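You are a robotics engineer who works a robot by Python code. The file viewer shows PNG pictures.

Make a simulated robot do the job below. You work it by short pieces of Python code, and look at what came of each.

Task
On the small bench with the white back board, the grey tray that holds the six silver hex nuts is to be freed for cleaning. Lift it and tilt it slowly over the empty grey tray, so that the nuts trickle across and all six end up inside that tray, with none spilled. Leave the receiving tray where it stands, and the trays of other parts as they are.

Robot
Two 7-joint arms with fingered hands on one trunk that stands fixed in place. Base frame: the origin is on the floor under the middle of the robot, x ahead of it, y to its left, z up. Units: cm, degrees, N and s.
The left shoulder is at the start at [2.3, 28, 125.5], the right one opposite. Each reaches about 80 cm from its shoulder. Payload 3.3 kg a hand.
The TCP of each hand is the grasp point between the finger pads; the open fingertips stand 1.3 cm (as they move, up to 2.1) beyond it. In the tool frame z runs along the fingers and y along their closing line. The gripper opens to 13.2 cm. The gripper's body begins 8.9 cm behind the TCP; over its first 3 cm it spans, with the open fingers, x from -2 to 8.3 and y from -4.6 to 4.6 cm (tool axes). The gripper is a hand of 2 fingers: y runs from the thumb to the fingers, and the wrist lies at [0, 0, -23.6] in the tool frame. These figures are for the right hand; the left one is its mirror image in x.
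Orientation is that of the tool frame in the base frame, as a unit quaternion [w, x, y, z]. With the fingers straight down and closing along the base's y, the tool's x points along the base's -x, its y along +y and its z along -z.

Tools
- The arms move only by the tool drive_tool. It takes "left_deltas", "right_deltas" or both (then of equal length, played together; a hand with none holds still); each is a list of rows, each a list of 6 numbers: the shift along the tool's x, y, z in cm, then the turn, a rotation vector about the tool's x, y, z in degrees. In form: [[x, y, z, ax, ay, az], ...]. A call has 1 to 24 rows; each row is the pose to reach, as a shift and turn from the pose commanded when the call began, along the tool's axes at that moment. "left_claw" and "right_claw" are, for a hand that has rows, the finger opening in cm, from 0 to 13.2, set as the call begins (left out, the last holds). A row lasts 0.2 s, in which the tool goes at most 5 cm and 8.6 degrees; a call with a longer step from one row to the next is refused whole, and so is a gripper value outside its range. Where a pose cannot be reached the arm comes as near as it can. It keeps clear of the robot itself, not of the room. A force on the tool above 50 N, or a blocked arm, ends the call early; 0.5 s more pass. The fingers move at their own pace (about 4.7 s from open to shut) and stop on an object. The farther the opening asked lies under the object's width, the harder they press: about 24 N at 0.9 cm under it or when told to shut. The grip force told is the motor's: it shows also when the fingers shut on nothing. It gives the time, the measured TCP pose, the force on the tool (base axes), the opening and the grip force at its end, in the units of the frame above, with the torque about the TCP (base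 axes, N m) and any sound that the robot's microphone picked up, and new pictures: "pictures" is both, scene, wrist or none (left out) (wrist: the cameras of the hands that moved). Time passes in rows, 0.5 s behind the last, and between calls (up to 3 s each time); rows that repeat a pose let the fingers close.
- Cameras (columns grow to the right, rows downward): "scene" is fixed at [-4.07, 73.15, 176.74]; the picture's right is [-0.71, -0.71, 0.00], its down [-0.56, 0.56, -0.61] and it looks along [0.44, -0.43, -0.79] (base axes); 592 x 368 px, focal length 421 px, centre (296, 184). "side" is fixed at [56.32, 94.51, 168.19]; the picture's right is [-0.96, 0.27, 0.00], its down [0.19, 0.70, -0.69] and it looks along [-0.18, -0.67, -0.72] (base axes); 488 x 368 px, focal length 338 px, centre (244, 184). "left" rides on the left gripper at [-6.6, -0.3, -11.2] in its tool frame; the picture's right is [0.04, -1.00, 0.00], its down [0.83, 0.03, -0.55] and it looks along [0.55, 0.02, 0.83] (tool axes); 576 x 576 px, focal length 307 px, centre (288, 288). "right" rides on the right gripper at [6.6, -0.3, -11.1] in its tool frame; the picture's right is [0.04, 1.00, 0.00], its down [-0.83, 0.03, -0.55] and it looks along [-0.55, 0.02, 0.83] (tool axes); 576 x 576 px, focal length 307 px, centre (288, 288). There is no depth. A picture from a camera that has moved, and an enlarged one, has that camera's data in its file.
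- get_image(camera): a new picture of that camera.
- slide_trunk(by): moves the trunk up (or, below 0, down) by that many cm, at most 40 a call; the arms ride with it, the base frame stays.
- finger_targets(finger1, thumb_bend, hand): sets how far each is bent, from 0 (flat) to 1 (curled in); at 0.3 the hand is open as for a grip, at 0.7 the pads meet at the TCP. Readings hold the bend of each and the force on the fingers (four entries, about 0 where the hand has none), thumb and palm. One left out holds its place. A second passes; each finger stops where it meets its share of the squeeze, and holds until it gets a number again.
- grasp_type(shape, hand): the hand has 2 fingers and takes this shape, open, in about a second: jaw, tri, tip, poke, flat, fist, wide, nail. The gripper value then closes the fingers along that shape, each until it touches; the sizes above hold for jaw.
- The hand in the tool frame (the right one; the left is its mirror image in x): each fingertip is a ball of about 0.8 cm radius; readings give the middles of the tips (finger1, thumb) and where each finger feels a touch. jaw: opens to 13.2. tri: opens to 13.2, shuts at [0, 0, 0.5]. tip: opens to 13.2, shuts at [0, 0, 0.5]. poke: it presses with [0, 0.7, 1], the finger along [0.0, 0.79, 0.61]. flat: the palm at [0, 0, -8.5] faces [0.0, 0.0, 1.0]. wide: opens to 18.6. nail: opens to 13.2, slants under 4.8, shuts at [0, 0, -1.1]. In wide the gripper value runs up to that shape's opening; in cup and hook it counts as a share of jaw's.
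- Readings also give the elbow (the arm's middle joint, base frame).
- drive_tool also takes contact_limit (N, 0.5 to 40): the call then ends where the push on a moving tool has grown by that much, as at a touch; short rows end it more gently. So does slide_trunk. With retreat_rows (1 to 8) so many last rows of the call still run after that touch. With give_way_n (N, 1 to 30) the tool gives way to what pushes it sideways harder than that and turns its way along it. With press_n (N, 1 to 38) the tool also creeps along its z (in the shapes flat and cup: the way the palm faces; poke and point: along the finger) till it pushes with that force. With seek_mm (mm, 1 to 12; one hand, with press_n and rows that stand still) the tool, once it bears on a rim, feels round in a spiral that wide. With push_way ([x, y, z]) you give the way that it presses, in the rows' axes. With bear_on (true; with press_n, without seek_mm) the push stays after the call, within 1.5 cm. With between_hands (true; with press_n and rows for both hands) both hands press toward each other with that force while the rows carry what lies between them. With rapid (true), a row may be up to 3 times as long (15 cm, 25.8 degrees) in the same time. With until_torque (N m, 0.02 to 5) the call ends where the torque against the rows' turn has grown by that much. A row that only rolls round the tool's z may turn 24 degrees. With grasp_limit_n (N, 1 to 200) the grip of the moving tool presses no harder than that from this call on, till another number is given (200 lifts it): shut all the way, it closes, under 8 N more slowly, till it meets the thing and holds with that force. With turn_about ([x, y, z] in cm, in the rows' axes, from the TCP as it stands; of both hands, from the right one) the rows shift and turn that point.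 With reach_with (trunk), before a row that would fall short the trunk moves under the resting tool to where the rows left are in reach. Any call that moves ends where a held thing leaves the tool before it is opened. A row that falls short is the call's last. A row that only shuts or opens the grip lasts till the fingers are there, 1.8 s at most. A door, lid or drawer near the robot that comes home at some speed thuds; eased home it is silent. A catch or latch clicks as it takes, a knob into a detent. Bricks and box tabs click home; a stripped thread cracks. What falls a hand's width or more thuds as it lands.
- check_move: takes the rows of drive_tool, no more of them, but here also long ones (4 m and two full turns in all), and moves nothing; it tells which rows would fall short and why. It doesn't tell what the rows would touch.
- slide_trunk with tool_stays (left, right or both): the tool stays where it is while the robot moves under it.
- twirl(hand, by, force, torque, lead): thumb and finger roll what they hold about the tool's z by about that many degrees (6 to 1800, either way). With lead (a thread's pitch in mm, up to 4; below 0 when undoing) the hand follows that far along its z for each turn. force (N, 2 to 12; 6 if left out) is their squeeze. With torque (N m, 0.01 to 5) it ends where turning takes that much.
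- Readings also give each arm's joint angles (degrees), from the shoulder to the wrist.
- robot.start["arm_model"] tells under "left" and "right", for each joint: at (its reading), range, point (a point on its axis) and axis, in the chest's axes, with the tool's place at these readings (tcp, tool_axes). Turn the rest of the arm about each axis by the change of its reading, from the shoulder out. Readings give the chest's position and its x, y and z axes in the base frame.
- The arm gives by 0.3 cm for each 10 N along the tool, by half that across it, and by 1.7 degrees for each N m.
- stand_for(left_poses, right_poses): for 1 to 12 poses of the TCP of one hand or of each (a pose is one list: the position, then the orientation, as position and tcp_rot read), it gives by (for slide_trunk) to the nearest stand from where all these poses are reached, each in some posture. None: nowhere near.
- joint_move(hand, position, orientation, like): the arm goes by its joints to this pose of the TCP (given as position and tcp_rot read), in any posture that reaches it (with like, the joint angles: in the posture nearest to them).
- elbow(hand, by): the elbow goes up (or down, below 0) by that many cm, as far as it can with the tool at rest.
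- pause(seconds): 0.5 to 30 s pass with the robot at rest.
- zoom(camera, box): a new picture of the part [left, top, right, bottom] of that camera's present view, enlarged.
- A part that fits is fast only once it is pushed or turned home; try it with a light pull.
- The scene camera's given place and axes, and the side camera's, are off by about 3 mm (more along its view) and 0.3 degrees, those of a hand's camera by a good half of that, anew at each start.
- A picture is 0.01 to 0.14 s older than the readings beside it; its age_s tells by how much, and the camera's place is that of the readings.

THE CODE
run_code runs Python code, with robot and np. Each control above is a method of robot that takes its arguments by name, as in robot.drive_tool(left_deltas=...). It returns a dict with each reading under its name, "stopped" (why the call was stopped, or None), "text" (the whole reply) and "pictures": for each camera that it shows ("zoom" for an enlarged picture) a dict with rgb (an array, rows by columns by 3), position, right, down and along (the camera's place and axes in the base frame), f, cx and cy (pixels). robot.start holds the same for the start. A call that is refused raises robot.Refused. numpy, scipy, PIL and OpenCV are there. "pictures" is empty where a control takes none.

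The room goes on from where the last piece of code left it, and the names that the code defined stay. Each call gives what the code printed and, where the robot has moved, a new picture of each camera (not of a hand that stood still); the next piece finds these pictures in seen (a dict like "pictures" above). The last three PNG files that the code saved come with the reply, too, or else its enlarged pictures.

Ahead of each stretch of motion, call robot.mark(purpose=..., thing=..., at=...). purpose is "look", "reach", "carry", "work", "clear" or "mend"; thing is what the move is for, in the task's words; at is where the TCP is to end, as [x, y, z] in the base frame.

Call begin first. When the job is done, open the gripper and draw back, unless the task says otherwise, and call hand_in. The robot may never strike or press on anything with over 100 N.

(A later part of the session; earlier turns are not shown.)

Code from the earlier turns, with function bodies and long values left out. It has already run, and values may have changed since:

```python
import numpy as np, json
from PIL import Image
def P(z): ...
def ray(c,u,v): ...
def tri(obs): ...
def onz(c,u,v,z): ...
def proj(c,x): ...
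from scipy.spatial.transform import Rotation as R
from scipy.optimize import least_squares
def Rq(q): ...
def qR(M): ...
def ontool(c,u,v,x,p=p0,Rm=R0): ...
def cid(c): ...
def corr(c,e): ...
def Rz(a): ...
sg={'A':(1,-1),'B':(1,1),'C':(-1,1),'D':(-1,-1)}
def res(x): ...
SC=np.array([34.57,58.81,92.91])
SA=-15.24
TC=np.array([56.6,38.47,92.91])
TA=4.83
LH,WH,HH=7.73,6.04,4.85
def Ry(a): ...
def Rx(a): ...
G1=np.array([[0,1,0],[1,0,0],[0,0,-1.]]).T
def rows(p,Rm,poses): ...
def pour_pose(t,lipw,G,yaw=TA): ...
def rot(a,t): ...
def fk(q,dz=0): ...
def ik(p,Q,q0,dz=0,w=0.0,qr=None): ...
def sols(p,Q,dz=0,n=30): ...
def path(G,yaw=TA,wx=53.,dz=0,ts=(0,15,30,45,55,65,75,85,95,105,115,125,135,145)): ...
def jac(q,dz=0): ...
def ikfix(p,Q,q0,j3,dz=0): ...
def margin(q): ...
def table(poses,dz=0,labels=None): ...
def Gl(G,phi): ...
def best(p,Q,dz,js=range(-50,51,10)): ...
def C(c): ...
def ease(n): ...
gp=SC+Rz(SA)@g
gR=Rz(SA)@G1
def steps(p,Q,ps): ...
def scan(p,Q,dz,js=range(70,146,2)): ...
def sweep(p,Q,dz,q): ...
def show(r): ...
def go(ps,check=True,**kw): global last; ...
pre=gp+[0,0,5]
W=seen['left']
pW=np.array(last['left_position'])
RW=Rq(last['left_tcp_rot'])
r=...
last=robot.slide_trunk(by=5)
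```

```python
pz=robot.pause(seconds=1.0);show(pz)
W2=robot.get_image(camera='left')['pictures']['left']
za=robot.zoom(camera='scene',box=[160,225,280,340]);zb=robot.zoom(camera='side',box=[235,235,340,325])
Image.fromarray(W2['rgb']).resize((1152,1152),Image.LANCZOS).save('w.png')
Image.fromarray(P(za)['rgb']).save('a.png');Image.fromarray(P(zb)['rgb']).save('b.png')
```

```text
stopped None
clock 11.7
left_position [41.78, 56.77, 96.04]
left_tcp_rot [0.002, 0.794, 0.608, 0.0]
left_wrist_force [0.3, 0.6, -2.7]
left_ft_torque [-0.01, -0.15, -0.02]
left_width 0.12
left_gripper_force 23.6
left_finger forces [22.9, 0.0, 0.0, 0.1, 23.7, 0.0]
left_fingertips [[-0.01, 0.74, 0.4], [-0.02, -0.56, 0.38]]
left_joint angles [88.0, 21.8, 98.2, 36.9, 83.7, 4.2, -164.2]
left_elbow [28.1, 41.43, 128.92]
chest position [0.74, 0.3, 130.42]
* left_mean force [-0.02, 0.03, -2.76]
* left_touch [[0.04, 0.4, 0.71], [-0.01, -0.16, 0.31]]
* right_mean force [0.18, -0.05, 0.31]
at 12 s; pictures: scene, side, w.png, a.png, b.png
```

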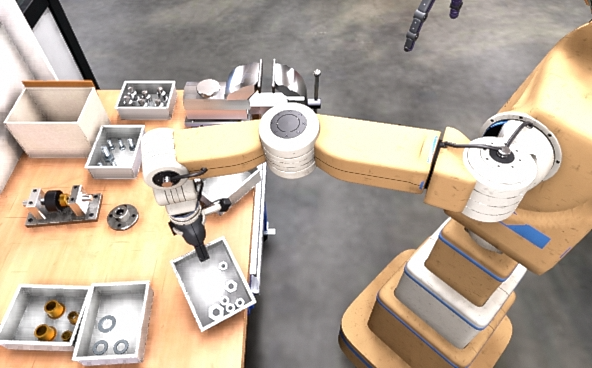

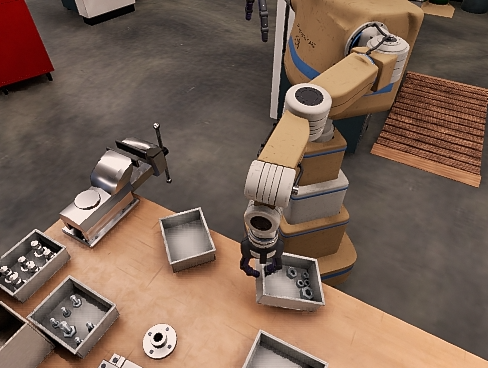

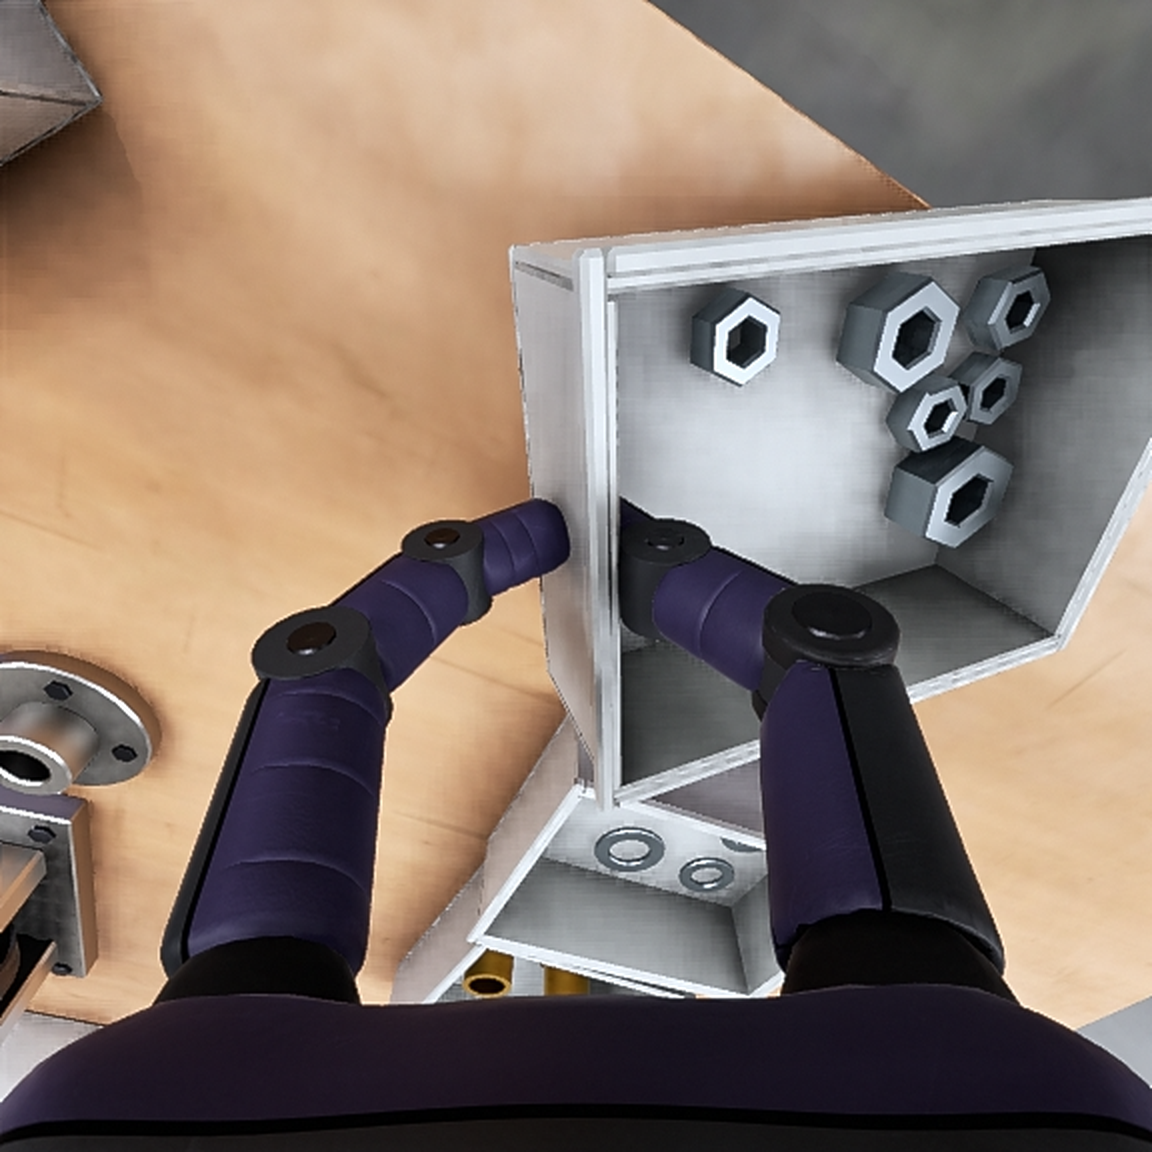

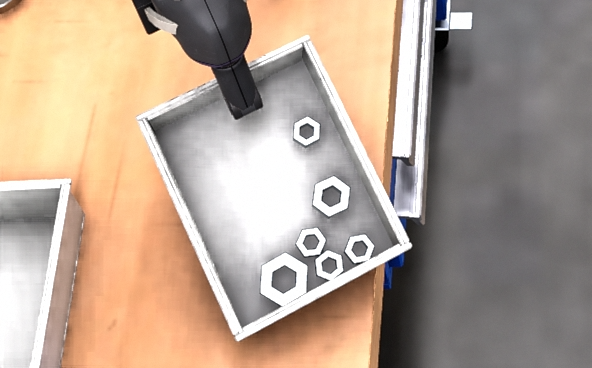

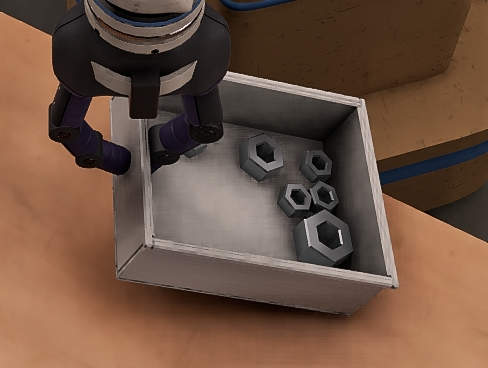

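```python
LH,WH=7.75,6.05
MP={k:np.array([a*LH,b*WH,0]) for k,(a,b) in sg.items()}
MP.update({k+'b':np.array([a*(LH-.35),b*(WH-.35),-HH]) for k,(a,b) in sg.items()})
def fit_tray(obs,c0,M0):
    def rs(x):
        M=R.from_rotvec(x[3:]).as_matrix()@M0
        return np.concatenate([(proj(c,x[:3]+M@MP[k])-uv)/c['f']*np.linalg.norm(x[:3]-c['position']) for c,k,uv in obs])
    f=least_squares(rs,np.r_[c0,0,0,0]);M=R.from_rotvec(f.x[3:]).as_matrix()@M0;c=f.x[:3]
    p=np.array(last['left_position']);Q=Rq(last['left_tcp_rot'])
    print('rms',np.sqrt(np.mean(f.fun**2)).round(2),'centre',c,'tilt',np.degrees(np.arccos(M[2,2])).round(1),'side axis',M[:,1])
    print('TCP in tray',M.T@(p-c),'turn in hand (tray axes)',R.from_matrix((Q@G1.T).T@M).as_rotvec(degrees=True))
    for k in('C','D','Cb','Db'): print(k,c+M@MP[k])
    return c,M
a,b=C(P(za)),C(P(zb))
c1,M1=fit_tray([(a,'A',(309,35)),(a,'B',(136,116)),(a,'C',(237,341)),(a,'D',(412,247)),(b,'B',(145,249)),(b,'C',(398,287)),(b,'D',(363,97)),(b,'Bb',(116,279)),(b,'Cb',(352,317))],SC,Rz(SA))
for yw in (0,4,8):
    ps=[(gp+[0,0,5+5.5*k],Rz(SA+yw*k)@G1) for k in ease(8)]
    print(yw,robot.check_move(left_deltas=rows(gp+[0,0,5],gR,ps))['text'])
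```

```text
rms 0.08 centre [34.22 58.96 95.16] tilt 19.6 side axis [ 0.26  0.97 -0.  ]
TCP in tray [ 7.63 -0.12 -1.81] turn in hand (tray axes) [  0.04 -19.62   0.2 ]
C [28.72 66.68 92.54]
D [25.61 54.99 92.57]
Cb [30.52 65.83 88.09]
Db [27.59 54.81 88.12]
0 every row is in reach
left fingertips at the last pose, as now bent (base frame): [[42.3, 56.5, 101.2], [40.9, 56.9, 101.2]]
4 every row is in reach
left fingertips at the last pose, as now bent (base frame): [[42.3, 56.5, 101.2], [40.9, 56.8, 101.2]]
8 every row is in reach
left fingertips at the last pose, as now bent (base frame): [[42.3, 56.6, 101.2], [40.9, 56.8, 101.2]]
at 12 s; pictures: scene, side
```

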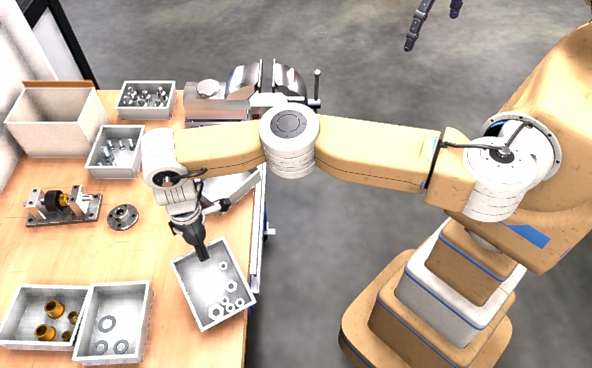

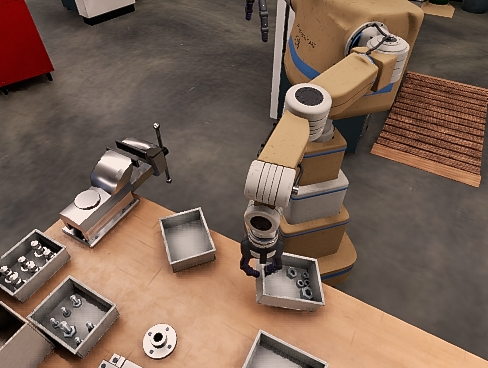

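```python
cur=[gp+[0,0,5],gR.copy()]
robot.mark(purpose='carry',thing='grey tray with the six hex nuts',at=[float(v) for v in gp+[0,0,11]])
r=go([(gp+[0,0,5+6*k],Rz(SA+4*k*k)@G1) for k in ease(9)])
za=robot.zoom(camera='scene',box=[150,215,280,345]);zb=robot.zoom(camera='side',box=[235,220,340,325])
```

```text
stopped None
clock 14.6
left_position [41.5, 56.58, 102.07]
left_tcp_rot [-0.002, 0.775, 0.632, 0.0]
left_wrist_force [0.1, -0.3, -3.3]
left_ft_torque [-0.11, -0.27, -0.03]
left_width 0.1
left_gripper_force 23.9
left_finger forces [24.3, 0.1, 0.0, 0.0, 25.6, 0.0]
left_fingertips [[-0.01, 0.74, 0.4], [0.0, -0.54, 0.48]]
left_joint angles [100.5, 19.0, 104.6, 49.5, 82.3, 18.8, -170.1]
left_elbow [28.65, 40.15, 134.26]
chest position [0.57, 0.33, 130.18]
* left_touch [[0.04, 0.56, 0.99], [0.04, -0.2, 0.28]]
* left joints allow a turn about the tool's z of [0.0, -360.0]
err [-0.23 -0.28  0.06] [ 0.18  0.15 -0.37]
at 15 s; pictures: scene, left, side, 055_zoom.png, 056_zoom.png
```

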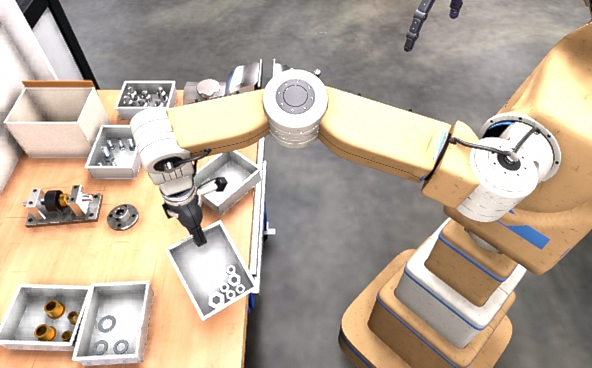

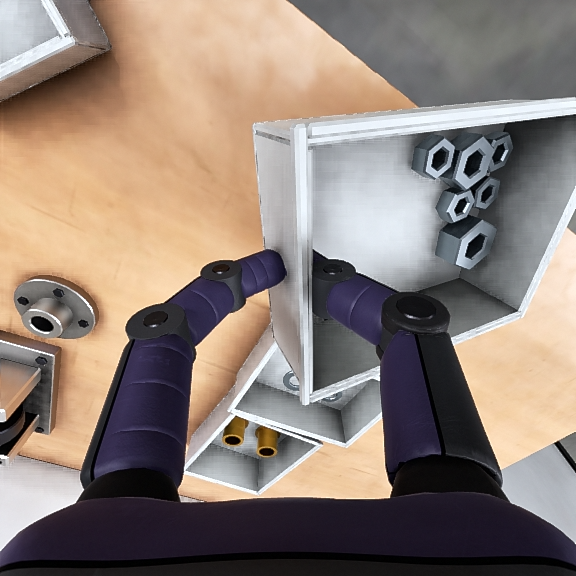

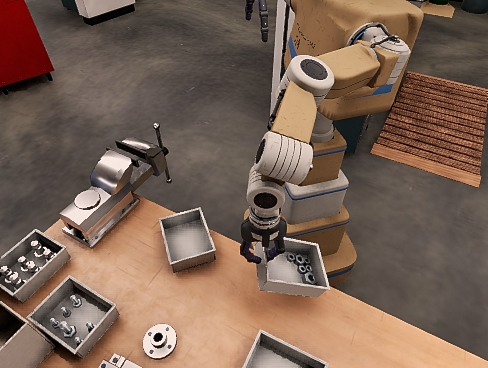

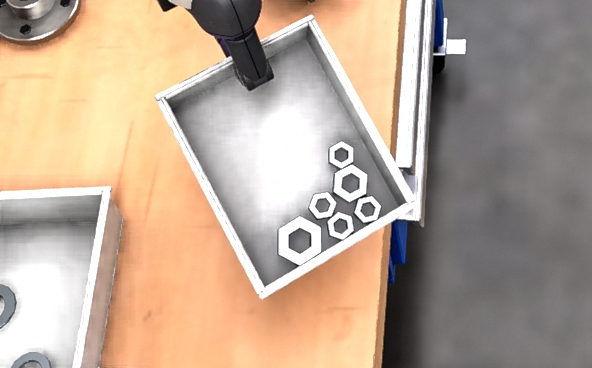

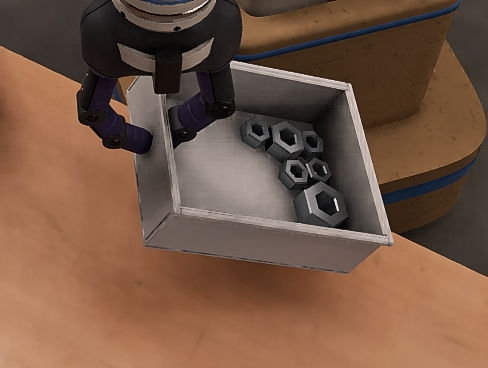

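```python
a,b=C(P(za)),C(P(zb));W3=seen['left']
c2,M2=fit_tray([(a,'A',(312,15)),(a,'B',(155,97)),(a,'C',(262,298)),(a,'D',(417,205)),(b,'B',(174,215)),(b,'C',(392,246)),(b,'D',(351,82)),(b,'Bb',(143,246)),(b,'Cb',(348,273))],c1,M1)
print([proj(W3,c2+M2@MP[k]) for k in 'ABC'])
GP=np.array([7.4,0,-1.8])   # TCP in the tray frame
def tray_pts(p,yaw,T):
    M=Rz(yaw)@Ry(-T);return {k:p+M@(v-GP) for k,v in MP.items()}
def hand(yaw,t): return Rz(yaw)@Ry(-t)@G1
def tcp_for(lipw,yaw,T): return lipw+Rz(yaw)@Ry(-T)@(GP-[-7.4,0,0])
YW=TA
endp=tcp_for(TC+Rz(YW)@[1.0,0,4.6],YW,57);print(endp)
st=cur[0].copy();y0=SA+4
ctrl=np.array([50.,44.,106.5])
car=[]
for k in ease(20):
    p=(1-k)**2*st+2*k*(1-k)*ctrl+k*k*endp;yw=y0+(YW-y0)*min(1,k*1.15);t=38*k**1.8
    car.append((p,hand(yw,t)));tp=tray_pts(p,yw,t+23)
    print(p,round(t),p-23.6*car[-1][1][:,2],tp['Cb'],tp['Db'])
print(steps(*cur,car))
print(robot.check_move(left_deltas=rows(*cur,car))['text'])
```

```text
rms 0.05 centre [ 33.92  58.37 100.86] tilt 22.5 side axis [ 0.2   0.98 -0.01]
TCP in tray [ 7.66 -0.23 -1.86] turn in hand (tray axes) [ -0.96 -22.65   0.1 ]
C [28.12 65.7  97.81]
D [25.67 53.85 97.98]
Cb [30.17 64.86 93.47]
Db [27.86 53.69 93.63]
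[array([301.42, 115.54]), array([304.47, 400.39]), array([525.95, 314.14])]
[ 67.13  39.36 108.94]
[ 41.85  56.67 102.07] 0 [ 41.85  56.67 125.67] [30.75 64.66 93.48] [28.55 53.47 93.48]
[ 42.2   56.15 102.26] 0 [ 42.17  56.15 125.86] [31.05 64.06 93.66] [28.93 52.86 93.66]
[ 42.77  55.33 102.55] 0 [ 42.67  55.35 126.15] [31.57 63.12 93.9 ] [29.56 51.89 93.9 ]
[ 43.55  54.27 102.92] 1 [ 43.28  54.32 126.52] [32.3  61.9  94.19] [30.45 50.65 94.19]
[ 44.53  53.04 103.36] 1 [ 43.98  53.12 126.96] [33.26 60.46 94.48] [31.61 49.18 94.48]
[ 45.72  51.69 103.85] 2 [ 44.73  51.81 127.43] [34.47 58.86 94.75] [33.03 47.55 94.75]
[ 47.09  50.27 104.38] 4 [ 45.5   50.43 127.92] [35.94 57.18 94.96] [34.74 45.84 94.96]
[ 48.65  48.82 104.92] 6 [ 46.27  49.02 128.4 ] [37.66 55.45 95.11] [36.72 44.09 95.11]
[ 50.37  47.41 105.46] 8 [ 47.02  47.61 128.82] [39.63 53.75 95.19] [38.96 42.37 95.19]
[ 52.22  46.05 105.99] 11 [ 47.75  46.21 129.16] [41.84 52.12 95.2 ] [41.44 40.73 95.2 ]
[ 54.16  44.79 106.49] 14 [ 48.45  44.85 129.39] [44.25 50.6  95.15] [44.12 39.2  95.15]
[ 56.17  43.65 106.97] 17 [ 49.11  43.55 129.49] [46.8  49.23 95.05] [46.95 37.83 95.05]
[ 58.18  42.63 107.4 ] 21 [ 49.75  42.33 129.44] [49.45 48.02 94.94] [49.85 36.63 94.94]
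[ 60.14  41.75 107.79] 25 [ 50.37  41.19 129.26] [52.09 47.   94.82] [52.74 35.62 94.82]
[ 62.    41.01 108.13] 28 [ 50.95  40.17 128.97] [54.64 46.17 94.71] [55.5  34.8  94.71]
[ 63.66  40.41 108.41] 31 [ 51.49  39.39 128.6 ] [57.02 45.57 94.63] [57.98 34.21 94.63]
[ 65.08  39.95 108.64] 34 [ 51.95  38.84 128.22] [59.11 45.17 94.57] [60.07 33.81 94.57]
[ 66.18  39.63 108.8 ] 36 [ 52.32  38.46 127.87] [60.74 44.89 94.54] [61.7  33.53 94.54]
[ 66.88  39.43 108.91] 38 [ 52.57  38.22 127.63] [61.79 44.72 94.52] [62.75 33.36 94.52]
[ 67.13  39.36 108.94] 38 [ 52.65  38.14 127.54] [62.16 44.66 94.52] [63.12 33.3  94.52]
(np.float64(2.3761822068907534), np.float64(3.777532432746835))
every row is in reach
left fingertips at the last pose, as now bent (base frame): [[67.8, 39.3, 109.2], [66.8, 39.2, 108.3]]
at 15 s; pictures: scene, side
```

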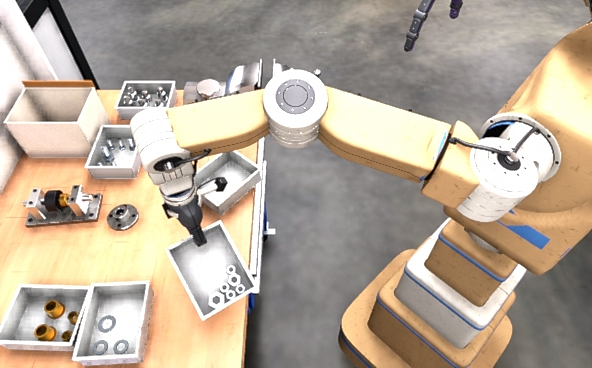

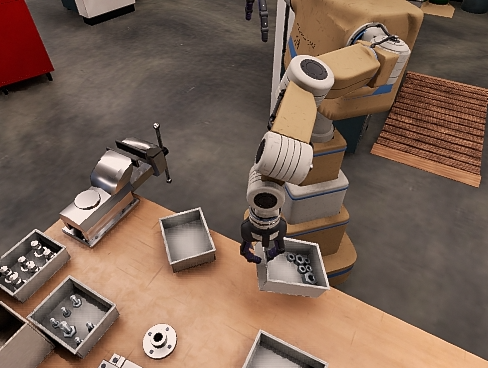

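```python
def carry_pose(k):
    return (1-k)**2*st+2*k*(1-k)*ctrl+k*k*endp,hand(y0+(YW-y0)*min(1,k*1.15),38*k**1.8)
robot.mark(purpose='carry',thing='grey tray with the six hex nuts',at=[float(v) for v in endp])
r=go([carry_pose(k) for k in ease(24)])
za=robot.zoom(camera='scene',box=[140,80,280,225]);zb=robot.zoom(camera='side',box=[100,150,240,285])
```

```text
stopped None
clock 20.6
left_position [66.83, 39.22, 109.08]
left_tcp_rot [0.221, 0.639, 0.697, 0.239]
left_wrist_force [-0.1, -0.5, -2.9]
left_ft_torque [0.0, -0.13, 0.0]
left_width 0.17
left_gripper_force 23.8
left_finger forces [22.2, 0.0, 0.0, 0.0, 24.7, 0.0]
left_fingertips [[-0.01, 0.74, 0.4], [-0.02, -0.62, 0.41]]
left_joint angles [105.0, -7.0, 120.1, 53.7, 47.9, 0.6, -138.8]
left_elbow [30.61, 26.94, 136.39]
chest position [0.72, 0.31, 130.49]
* left_touch [[-0.04, 0.41, 0.74], [-0.01, -0.07, 0.17]]
* left joints allow a turn about the tool's z of [310.0, -330.0]
err [-0.3  -0.14  0.14] [-0.15 -0.    0.09]
at 21 s; pictures: scene, left, side, 062_zoom.png, 063_zoom.png
```

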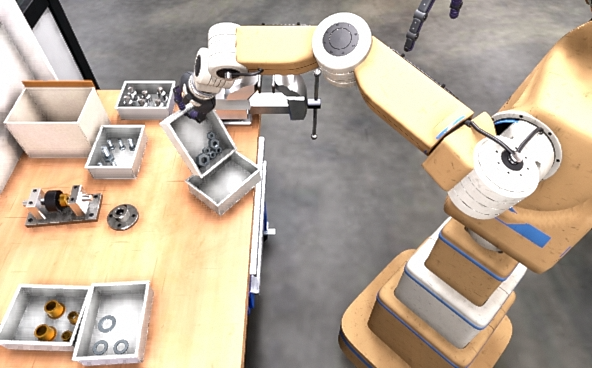

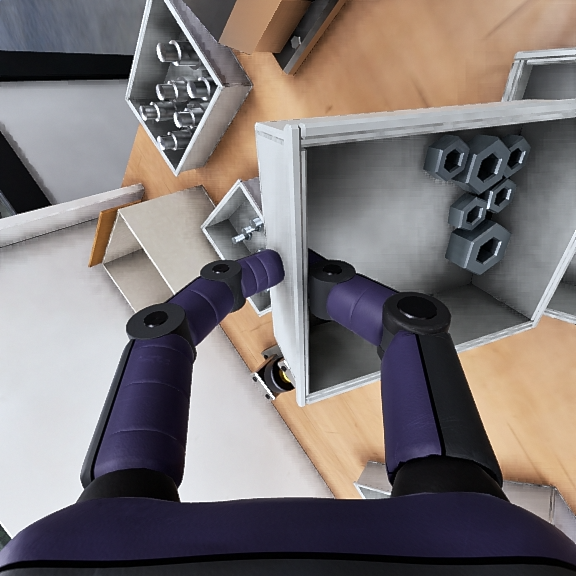

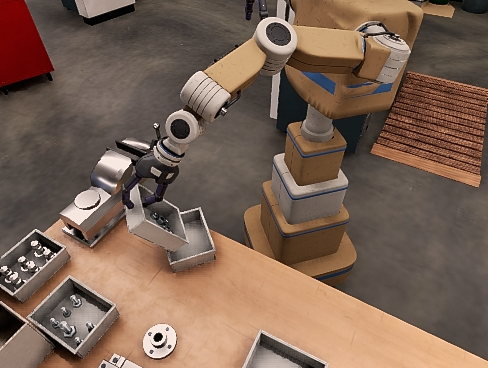

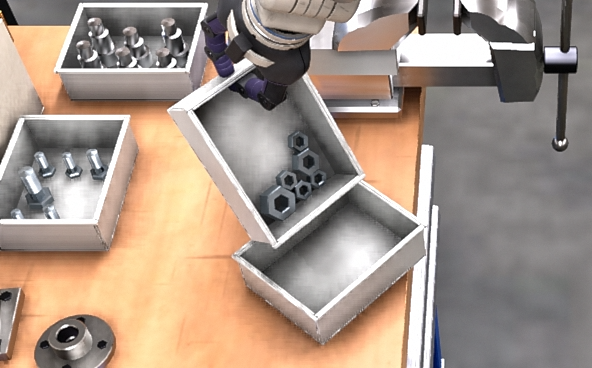

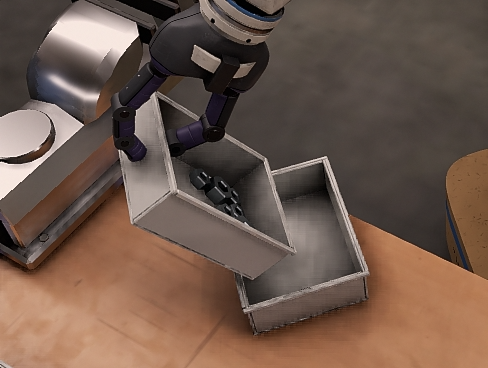

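```python
a,b=C(P(za)),C(P(zb));W4=seen['left']
c3,M3=fit_tray([(a,'B',(184,107)),(a,'C',(275,248)),(a,'D',(365,176)),(a,'Bb',(168,110)),(b,'A',(155,92)),(b,'B',(172,193)),(b,'C',(295,254)),(b,'D',(267,158)),(b,'Bb',(131,223)),(b,'Cb',(253,280))],endp-[5,0,5],Rz(YW)@Ry(-55))
def Tof(t): return np.interp(t,[38,60,84,100,115,130,140],[55,70,86,95,103,113,120])
def pour(t,T=None,xo=1.8,h=1.3):
    T=Tof(t) if T is None else T
    lw=TC+Rz(YW)@[xo,0,h+max(0,HH*np.cos(np.radians(T)))]
    return tcp_for(lw,YW,T),hand(YW,t)
pp=[pour(t) for t in range(45,141,5)]
for t,(p,Q) in zip(range(45,141,5),pp): print(t,p,p-23.6*Q[:,2])
print(robot.check_move(left_deltas=rows(*cur,pp))['text'])
sweep(endp,hand(YW,38),5,last['left_joint angles'])
```

```text
rms 0.13 centre [ 61.    39.1  103.89] tilt 57.1 side axis [-0.08  1.   -0.  ]
TCP in tray [ 7.52 -0.33 -2.07] turn in hand (tray axes) [ -0.41 -19.13  -0.39]
C [56.35 44.79 97.37]
D [57.27 32.73 97.4 ]
Cb [60.63 44.76 95.03]
Db [61.49 33.4  95.06]
45 [ 67.37  39.38 108.53] [ 50.74  37.97 125.22]
50 [ 66.65  39.32 108.79] [ 48.63  37.8  123.96]
55 [ 65.9   39.26 109.  ] [ 46.64  37.63 122.54]
60 [ 65.12  39.19 109.16] [ 44.76  37.47 120.96]
65 [ 64.34  39.12 109.26] [ 43.03  37.32 119.24]
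70 [ 63.54  39.06 109.31] [ 41.44  37.19 117.39]
75 [ 62.72  38.99 109.31] [ 40.01  37.07 115.42]
80 [ 61.89  38.92 109.26] [ 38.73  36.96 113.36]
85 [ 61.07  38.85 109.17] [ 37.64  36.87 111.22]
90 [ 60.35  38.79 109.04] [ 36.83  36.8  109.04]
95 [ 59.62  38.73 109.07] [ 36.2   36.75 107.01]
100 [ 58.9   38.66 109.11] [ 35.74  36.71 105.01]
105 [ 58.2   38.61 109.12] [ 35.49  36.69 103.01]
110 [ 57.51  38.55 109.09] [ 35.41  36.68 101.02]
115 [ 56.82  38.49 109.04] [35.51 36.69 99.06]
120 [ 55.97  38.42 108.92] [35.6  36.7  97.12]
125 [ 55.12  38.34 108.75] [35.86 36.72 95.22]
130 [ 54.28  38.27 108.54] [36.27 36.75 93.37]
135 [ 53.42  38.2  108.26] [36.79 36.8  91.57]
140 [ 52.57  38.13 107.93] [37.46 36.85 89.85]
left hand would fall short: row 12, 13, 14, 15, 16, 17, 18, 19, 20 (row 12: the arm would meet the robot's body; short by 1.0 cm and 6.0 degrees; another posture of the arm reaches the last pose; with reach_with the robot looks for a place from which the rows are in reach)
left fingertips at the last pose, as now bent (base frame): [[52.0, 37.9, 108.8], [53.1, 38.0, 107.9]]
[ 107.   -4.  130.   52.   42.    7. -145.] [ 30.83  28.43 137.02] (np.float64(17.0), np.int64(3))
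[ 104.   -5.  120.   50.   48.    2. -137.] [ 31.08  27.84 135.83] (np.float64(17.78998051380057), np.int64(2))
[ 101.   -6.  110.   47.   53.   -4. -130.] [ 31.28  27.44 134.63] (np.float64(16.602877780243745), np.int64(2))
[  98.   -7.  100.   45.   57.  -10. -123.] [ 31.41  27.18 133.46] (np.float64(15.835046357440348), np.int64(2))
[  94.   -8.   90.   43.   59.  -16. -116.] [ 31.5   26.99 132.33] (np.float64(15.387296188923699), np.int64(2))
[  91.   -8.   80.   41.   61.  -23. -109.] [ 31.54  26.85 131.22] (np.float64(15.181778239529194), np.int64(2))
[  88.   -8.   70.   40.   62.  -31. -103.] [ 31.54  26.72 130.07] (np.float64(15.181970122763857), np.int64(2))
[ 85.  -8.  60.  40.  62. -38. -96.] [ 31.5   26.63 128.83] (np.float64(15.403738752026328), np.int64(2))
[ 81.  -7.  50.  41.  61. -46. -89.] [ 31.38  26.61 127.44] (np.float64(15.917020921873814), np.int64(2))
[ 77.  -6.  40.  43.  59. -54. -81.] [ 31.18  26.74 125.84] (np.float64(16.847707631131755), np.int64(2))
[ 73.  -5.  30.  46.  55. -62. -72.] [ 30.82  27.13 123.95] (np.float64(18.406687043862462), np.int64(2))
[ 68.  -2.  20.  50.  47. -71. -58.] [ 30.18  28.05 121.55] (np.float64(21.090892980925787), np.int64(2))
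[ 59.  10.  10.  59. -15. -80.   5.] [ 28.09  33.46 117.73] (np.float64(32.73288497668065), np.int64(2))
[ 64.  19.   0.  50. -46. -71.  40.] [ 28.25  37.29 120.59] (np.float64(37.71626289142341), np.int64(5))
at 21 s; pictures: scene, side
```

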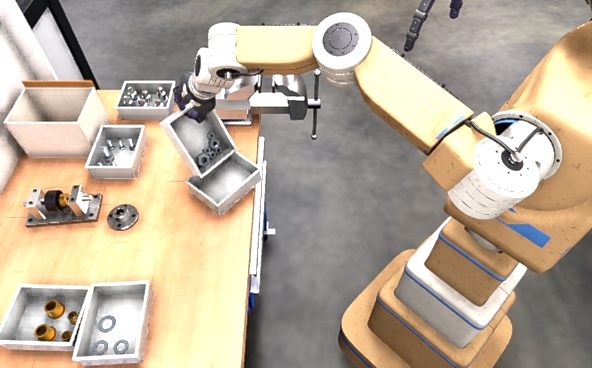

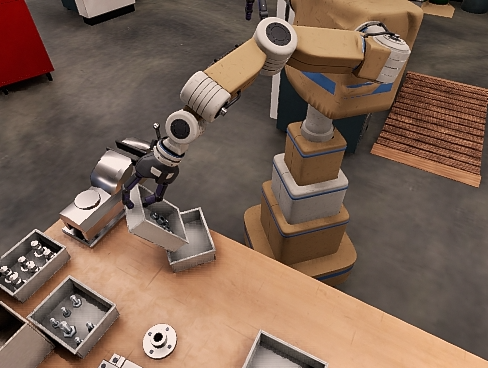

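```python
robot.mark(purpose='work',thing='grey tray with the six hex nuts, tilted over the empty grey tray',at=[float(v) for v in pour(128)[0]])
last=robot.elbow(hand='left',by=-17);show(last)
print(np.array(last['left_position'])-cur[0],R.from_matrix(Rq(last['left_tcp_rot'])@cur[1].T).as_rotvec(degrees=True))
print(robot.check_move(left_deltas=rows(*cur,pp))['text'])
```

```text
stopped None
clock 23.0
left_position [66.82, 39.22, 108.79]
left_tcp_rot [0.219, 0.64, 0.697, 0.239]
left_wrist_force [0.5, -0.1, -3.3]
left_ft_torque [0.03, -0.16, 0.0]
left_width 0.17
left_gripper_force 23.6
left_finger forces [22.9, 0.0, 0.1, 0.0, 25.2, 0.0]
left_fingertips [[-0.01, 0.74, 0.4], [-0.02, -0.62, 0.41]]
left_joint angles [64.3, -0.8, 14.8, 55.1, 44.6, -75.4, -52.8]
left_elbow [29.42, 28.31, 120.15]
chest position [0.68, 0.45, 130.53]
* left_touch [[-0.01, 0.38, 0.71], [-0.06, -0.11, 0.08]]
[-0.31 -0.14 -0.15] [0.02 0.18 0.06]
every row is in reach
left fingertips at the last pose, as now bent (base frame): [[52.0, 37.9, 108.8], [53.1, 38.0, 107.9]]
at 23 s; pictures: scene, side
```

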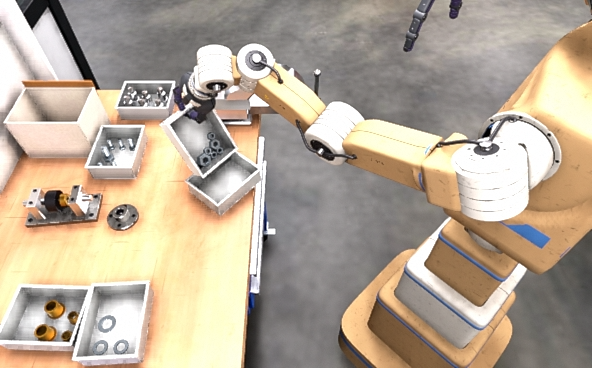

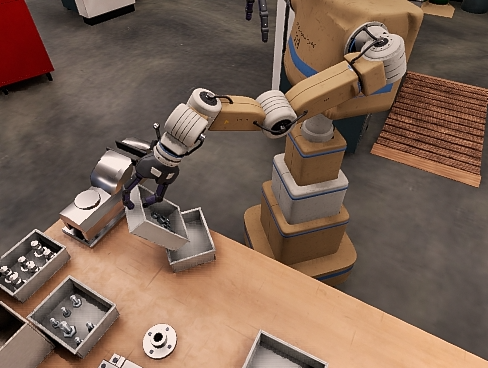

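```python
OFF=np.array([0.2,-0.15,0])
d0=cur[0]-(pour(38)[0]+OFF)
def ramp(n,a=3,b=3):
    v=np.ones(n)
    if a: v[:a]=(np.arange(a)+1)/(a+1)
    if b: v[-b:]=((np.arange(b)+1)/(b+1))[::-1]
    return np.cumsum(v)/v.sum()
ps=[]
for k in ramp(24):
    p,Q=pour(38+52*k);ps.append((p+OFF+d0*max(0,1-3*k)**2,Q))
print(steps(*cur,ps))
r=go(ps)
za=robot.zoom(camera='scene',box=[160,90,280,225]);zb=robot.zoom(camera='side',box=[120,150,250,285])
```

```text
(np.float64(0.423381730568726), np.float64(2.4761904761904843))
stopped None
clock 29.7
left_position [60.3, 38.42, 109.16]
left_tcp_rot [0.479, 0.477, 0.522, 0.52]
left_wrist_force [0.5, -0.1, -4.0]
left_ft_torque [0.0, 0.0, -0.01]
left_width 0.1
left_gripper_force 23.9
left_finger forces [20.2, 0.0, 0.0, 0.0, 23.2, 0.0]
left_fingertips [[-0.04, 0.85, 0.55], [0.04, -0.39, 0.23]]
left_joint angles [13.1, 1.8, 17.4, 97.7, -13.3, -20.1, 2.6]
left_elbow [11.34, 29.9, 102.63]
chest position [0.49, 0.33, 130.45]
* left_touch [[0.03, 0.43, 0.43], [0.03, 0.09, 0.3]]
* left joints allow a turn about the tool's z of [220.0, -80.0]
err [-0.25 -0.22  0.12] [-0.23 -0.01  0.1 ]
at 30 s; pictures: scene, left, side, 072_zoom.png, 073_zoom.png
```

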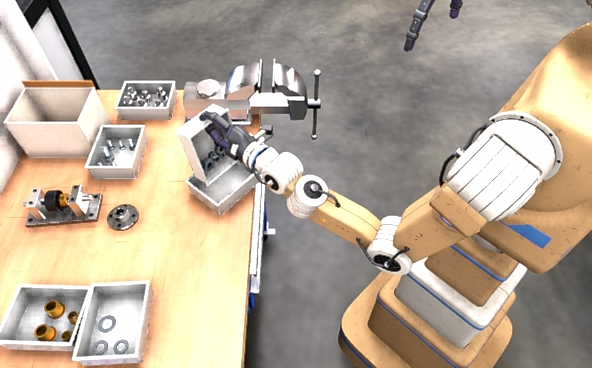

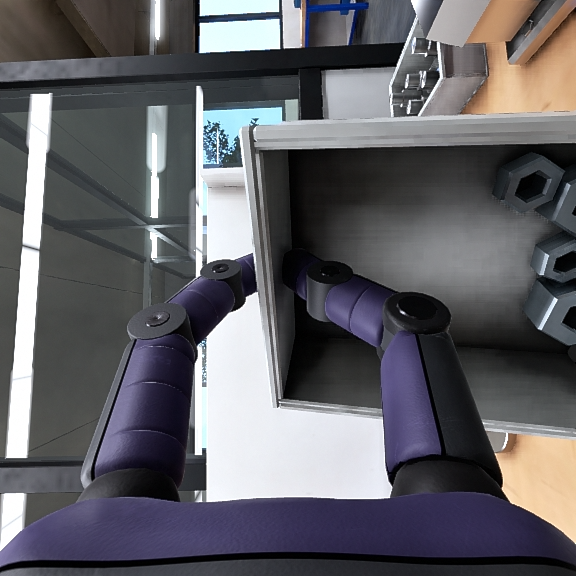

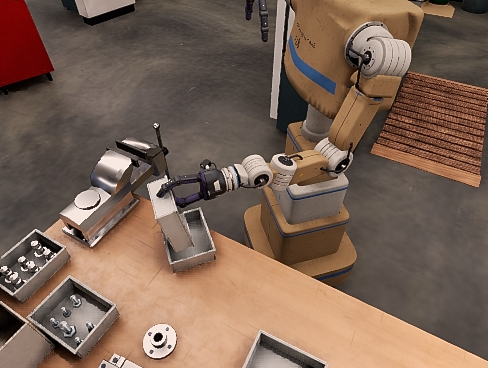

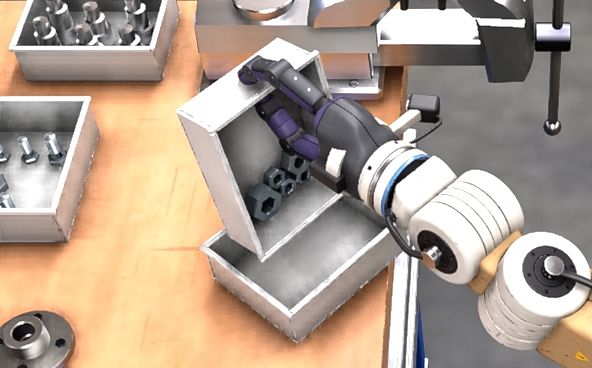

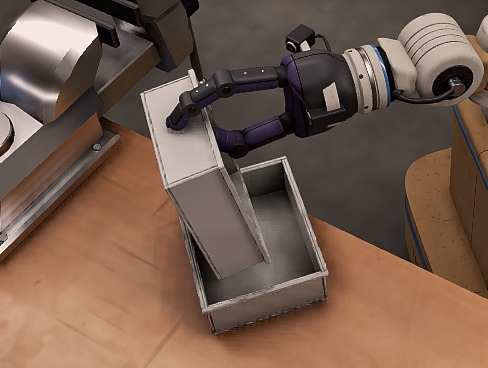

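```python
a,b=C(P(za)),C(P(zb))
c4,M4=fit_tray([(a,'A',(320,50)),(a,'B',(213,130)),(a,'C',(262,262)),(a,'Bb',(178,111)),(a,'Ab',(280,38)),(b,'A',(193,69)),(b,'B',(224,165)),(b,'C',(270,263)),(b,'Ab',(141,93)),(b,'Bb',(165,187)),(b,'Cb',(220,279))],cur[0]-[0,0,7],Rz(YW)@Ry(-85))
for k in('C','D','Cb','Db'): print(k,'in receiver frame',Rz(TA).T@(c4+M4@MP[k]-TC))
for k,o in {'B':[(a,200,248),(b,203,313)],'C':[(a,293,316),(b,329,274)]}.items(): print(k,Rz(TA).T@(tri(o)[0]-TC))
```

```text
rms 0.09 centre [ 56.86  38.42 102.54] tilt 81.5 side axis [-0.1   0.99  0.01]
TCP in tray [ 7.06 -0.29 -2.41] turn in hand (tray axes) [ 0.85  8.47 -0.63]
C [55.11 44.38 94.92]
D [56.32 32.34 94.82]
Cb [59.97 44.52 94.55]
Db [61.11 33.18 94.46]
C in receiver frame [-0.99  6.02  2.01]
D in receiver frame [-0.8  -6.08  1.91]
Cb in receiver frame [3.87 5.75 1.64]
Db in receiver frame [ 4.05 -5.65  1.55]
B [ 6.07  7.76 -0.03]
C [-6.07  7.53 -0.21]
at 30 s; pictures: none, as the robot has not moved
```

```python
GP=np.array([7.3,0,-2.2])
def Tof(t): return np.interp(t,[90,100,110,120,130,140,150],[81.5,86,92.5,100.5,109,118,128])
OFF=np.array([0.2,-0.15,0])
def pour2(t):
    p,Q=pour(t,xo=2.0,h=1.1);return p+OFF,Q
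d0=cur[0]-pour2(90)[0];print(d0)
ps=[]
for k in ramp(24,3,2):
    p,Q=pour2(90+34*k);u=min(1,k/.45);ps.append((p+d0*(1-u*u*(3-2*u)),Q))
for p,Q in ps[::4]+ps[-1:]: print(p,p-23.6*Q[:,2])
robot.mark(purpose='work',thing='grey tray with the six hex nuts, tilted over the empty grey tray',at=[float(v) for v in ps[-1][0]])
r=go(ps)
za=robot.zoom(camera='scene',box=[160,90,280,225]);zb=robot.zoom(camera='side',box=[120,150,250,285])
```

```text
[-2.58 -0.22  0.1 ]
[ 60.51  38.63 109.04] [ 36.99  36.65 108.88]
[ 60.7   38.65 108.98] [ 37.29  36.67 106.7 ]
[ 61.36  38.71 108.83] [ 38.35  36.76 103.98]
[ 60.65  38.65 108.76] [ 38.31  36.76 101.39]
[ 59.41  38.54 108.86] [38.02 36.73 99.07]
[ 58.1   38.43 108.86] [37.9  36.72 96.76]
[ 57.4   38.37 108.81] [37.91 36.72 95.61]
stopped None
clock 34.9
left_position [57.19, 38.22, 108.9]
left_tcp_rot [0.597, 0.318, 0.347, 0.649]
left_wrist_force [-0.4, -0.3, -3.5]
left_ft_torque [-0.02, 0.08, -0.04]
left_width 0.08
left_gripper_force 23.5
left_finger forces [22.0, 0.1, 0.1, 0.1, 25.1, 0.0]
left_fingertips [[-0.04, 0.85, 0.55], [0.04, -0.39, 0.23]]
left_joint angles [14.9, 3.6, 16.4, 65.9, -14.1, 42.7, -3.6]
left_elbow [12.25, 30.83, 102.99]
chest position [0.49, 0.33, 130.45]
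* left_touch [[-0.04, 0.48, 0.36], [0.02, 0.09, 0.53]]
* left joints allow a turn about the tool's z of [250.0, -240.0]
err [-0.21 -0.15  0.09] [-0.1   0.17 -0.  ]
at 36 s; pictures: scene, left, side, 077_zoom.png, 078_zoom.png
```

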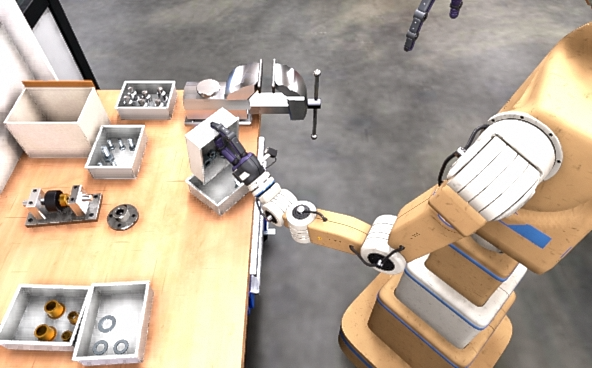

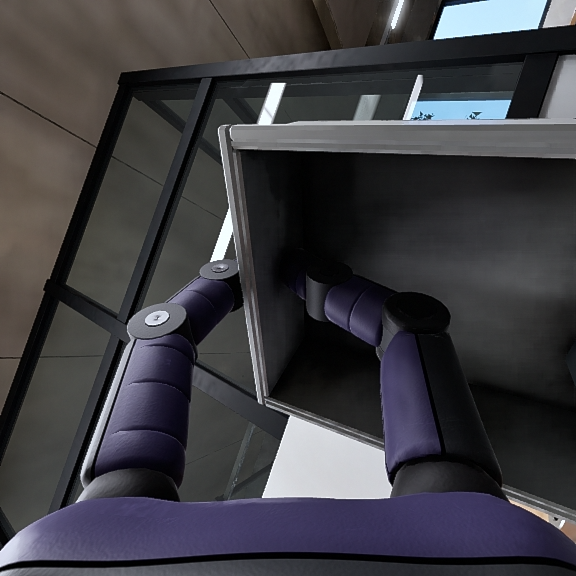

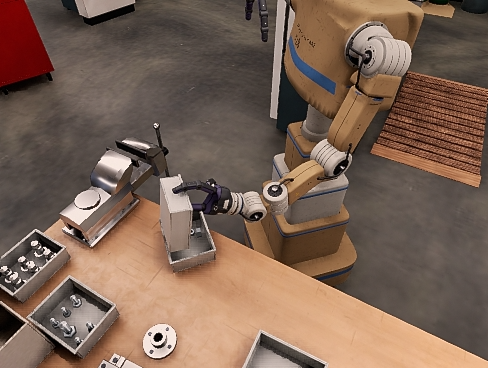

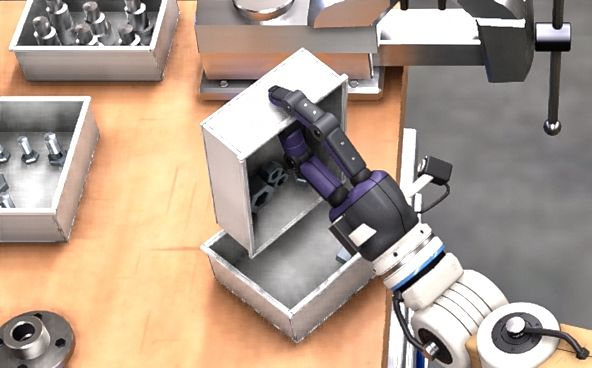

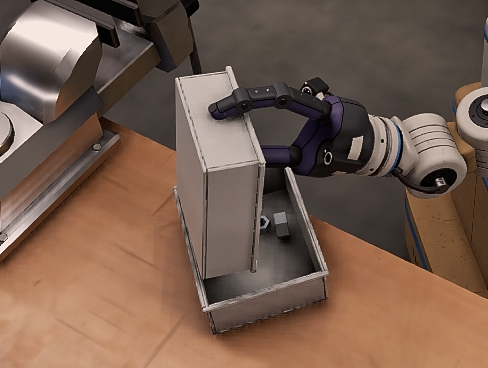

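```python
a,b=C(P(za)),C(P(zb))
c5,M5=fit_tray([(a,'A',(347,75)),(a,'B',(242,158)),(a,'C',(251,258)),(a,'Bb',(202,124)),(a,'Ab',(303,48)),(b,'A',(230,66)),(b,'B',(264,162)),(b,'C',(255,272)),(b,'Ab',(175,78)),(b,'Bb',(205,169)),(b,'Cb',(204,279))],cur[0]-[0,0,7],Rz(YW)@Ry(-100))
for k in('C','D','Cb','Db'): print(k,'in receiver frame',Rz(TA).T@(c5+M5@MP[k]-TC))
pts=fk(np.array(last['left_joint angles']),5)[2];print(pts[4:])
for x in pts[4:]: print(proj(a,x),proj(b,x),'px/cm',a['f']/((x-a['position'])@a['along']),b['f']/((x-b['position'])@b['along']))
zc=robot.zoom(camera='scene',box=[185,140,265,215]);zd=robot.zoom(camera='side',box=[205,165,305,240])
```

```text
rms 0.08 centre [ 55.98  38.4  101.83] tilt 99.7 side axis [-0.11  0.99 -0.  ]
TCP in tray [ 6.77 -0.31 -2.36] turn in hand (tray axes) [ 1.15 24.08 -0.51]
C [56.65 44.55 94.18]
D [57.93 32.52 94.19]
Cb [61.38 44.7  95.35]
Db [62.58 33.37 95.36]
C in receiver frame [0.56 6.05 1.27]
D in receiver frame [ 0.82 -6.04  1.28]
Cb in receiver frame [5.28 5.81 2.44]
Db in receiver frame [ 5.53 -5.59  2.45]
[[30.32 36.11 96.96]
 [37.3  36.4  95.85]
 [41.87 36.79 98.89]]
[524.54 361.5 ] [492.29 131.69] px/cm 12.201270035229685 9.689307268886603
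[463.56 321.37] [428.06 154.57] px/cm 11.730100685580913 9.760512399838849
[422.07 272.14] [385.52 147.11] px/cm 11.80245614420601 10.11468024380443
at 36 s; pictures: 080_zoom.png, 081_zoom.png
```

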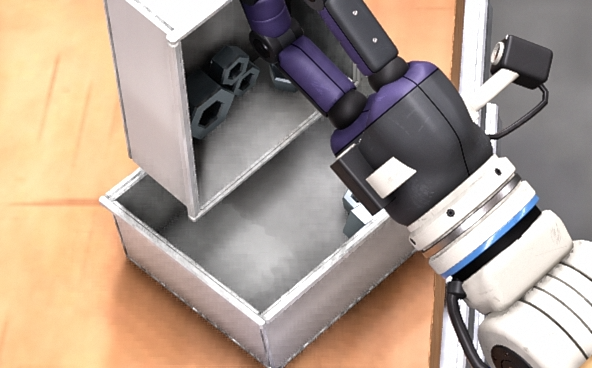

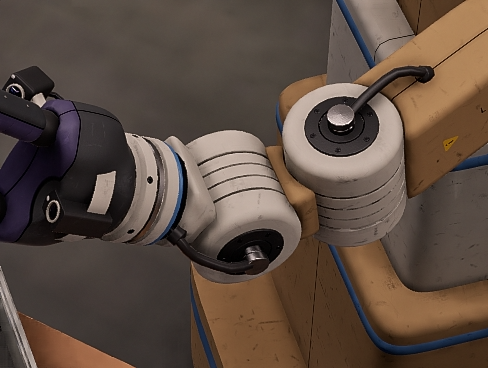

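```python
GP=np.array([6.8,0,-2.36])
def pour3(t,dy):
    T=np.interp(t,[124,140,150],[99.7,114,124]);yw=YW+dy
    return tcp_for(TC+Rz(YW)@[1.5,0,1.3],yw,T)+[0.2,-0.2,0],hand(yw,t)
def wrist_clear(p,Q):
    w=p-23.6*Q[:,2];ax=Q[:,0];m=9
    for sgn in(-4.3,4.3):
        for an in np.radians(np.arange(0,360,10)):
            x=w+sgn*ax+3.6*(np.cos(an)*Q[:,1]+np.sin(an)*Q[:,2])
            m=min(m,np.hypot(max(0,(84.3-x[0]-x[1])/1.414),max(0,x[2]-88.1)))
    return m
d0=cur[0]-pour3(124,0)[0];print(d0)
ps=[]
for k in ramp(24,2,2):
    p,Q=pour3(124+16*k,6*k);u=min(1,k/.5);ps.append((p+d0*(1-u*u*(3-2*u)),Q))
print([round(wrist_clear(*x),1) for x in ps[::4]+ps[-1:]])
robot.mark(purpose='work',thing='grey tray with the six hex nuts, tilted over the empty grey tray',at=[float(v) for v in ps[-1][0]])
if min(wrist_clear(*x) for x in ps)>1.5: r=go(ps)
za=robot.zoom(camera='scene',box=[160,90,280,225]);zb=robot.zoom(camera='side',box=[120,150,250,285])
```

```text
[-0.83 -0.02  0.2 ]
[np.float64(5.1), np.float64(4.3), np.float64(3.4), np.float64(2.8), np.float64(2.3), np.float64(1.9), np.float64(1.7)]
stopped None
clock 40.6
left_position [54.57, 37.45, 108.1]
left_tcp_rot [0.6, 0.218, 0.265, 0.723]
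left_wrist_force [0.7, -0.3, -1.3]
left_ft_torque [-0.01, 0.07, -0.01]
left_width 0.07
left_gripper_force 23.9
left_finger forces [23.6, 0.0, 0.0, 0.0, 24.7, 0.0]
left_fingertips [[-0.04, 0.82, 0.58], [0.04, -0.39, 0.23]]
left_joint angles [26.7, 4.7, 11.5, 34.4, -8.7, 78.7, -7.8]
left_elbow [17.62, 31.15, 105.86]
chest position [0.5, 0.32, 130.45]
* left_touch [[0.08, 0.45, 0.34], [0.0, -0.06, 0.49]]
* left joints allow a turn about the tool's z of [200.0, -200.0]
err [-0.17 -0.27 -0.04] [-0.18  0.1  -0.15]
at 41 s; pictures: scene, left, side, 084_zoom.png, 085_zoom.png
```

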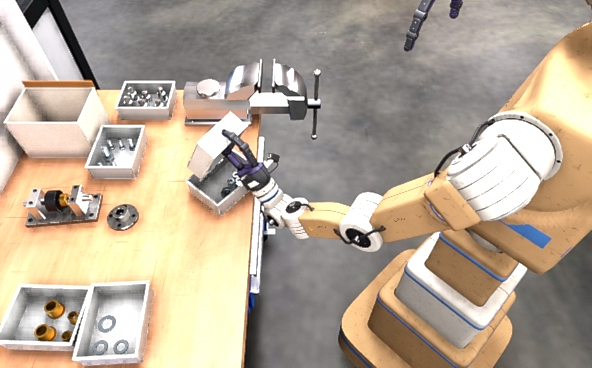

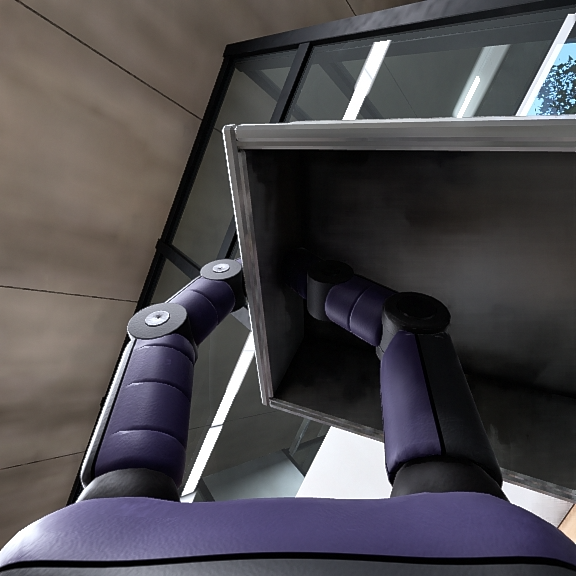

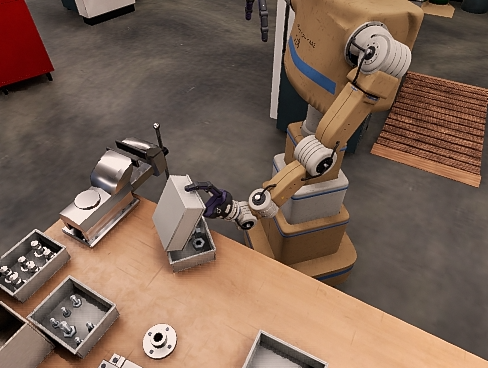

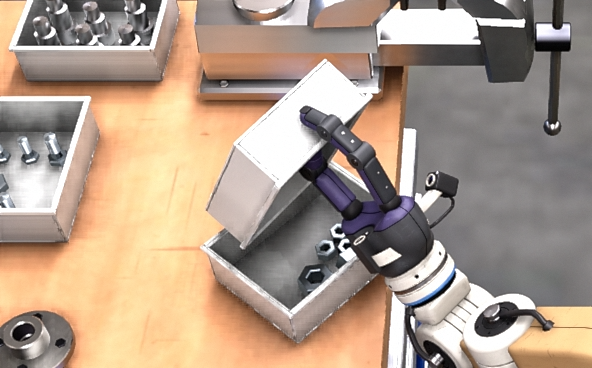

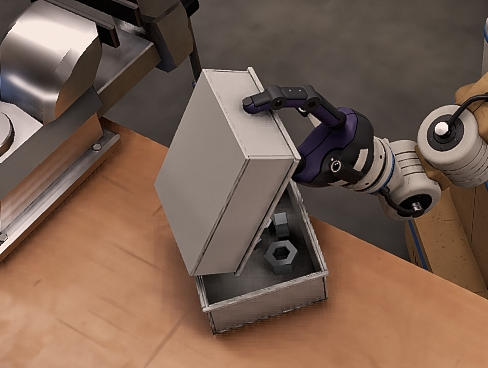

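```python
a,b=C(P(za)),C(P(zb))
c6,M6=fit_tray([(a,'A',(373,96)),(a,'B',(278,187)),(a,'C',(242,249)),(a,'Bb',(236,143)),(a,'Ab',(325,60)),(a,'Cb',(206,210)),(b,'A',(251,66)),(b,'B',(300,159)),(b,'C',(237,276)),(b,'Ab',(202,70)),(b,'Bb',(246,158)),(b,'Cb',(191,275)),(b,'Db',(155,184))],cur[0]-[0,0,7],Rz(YW)@Ry(-118))
for k in('C','D','Cb','Db'): print(k,'in receiver frame',Rz(TA).T@(c6+M6@MP[k]-TC))
zc=robot.zoom(camera='scene',box=[195,152,265,214]);zd=robot.zoom(camera='side',box=[160,210,230,272])
```

```text
rms 0.06 centre [ 55.8   37.87 100.94] tilt 118.1 side axis [-0.19  0.98 -0.02]
TCP in tray [ 6.92 -0.33 -2.23] turn in hand (tray axes) [ 0.84 21.81  0.67]
C [58.26 44.36 93.98]
D [60.55 32.48 94.23]
Cb [62.36 44.85 96.58]
Db [64.52 33.66 96.81]
C in receiver frame [2.15 5.73 1.07]
D in receiver frame [ 3.43 -6.3   1.32]
Cb in receiver frame [6.28 5.87 3.67]
Db in receiver frame [ 7.48 -5.46  3.9 ]
at 41 s; pictures: 087_zoom.png, 088_zoom.png
```

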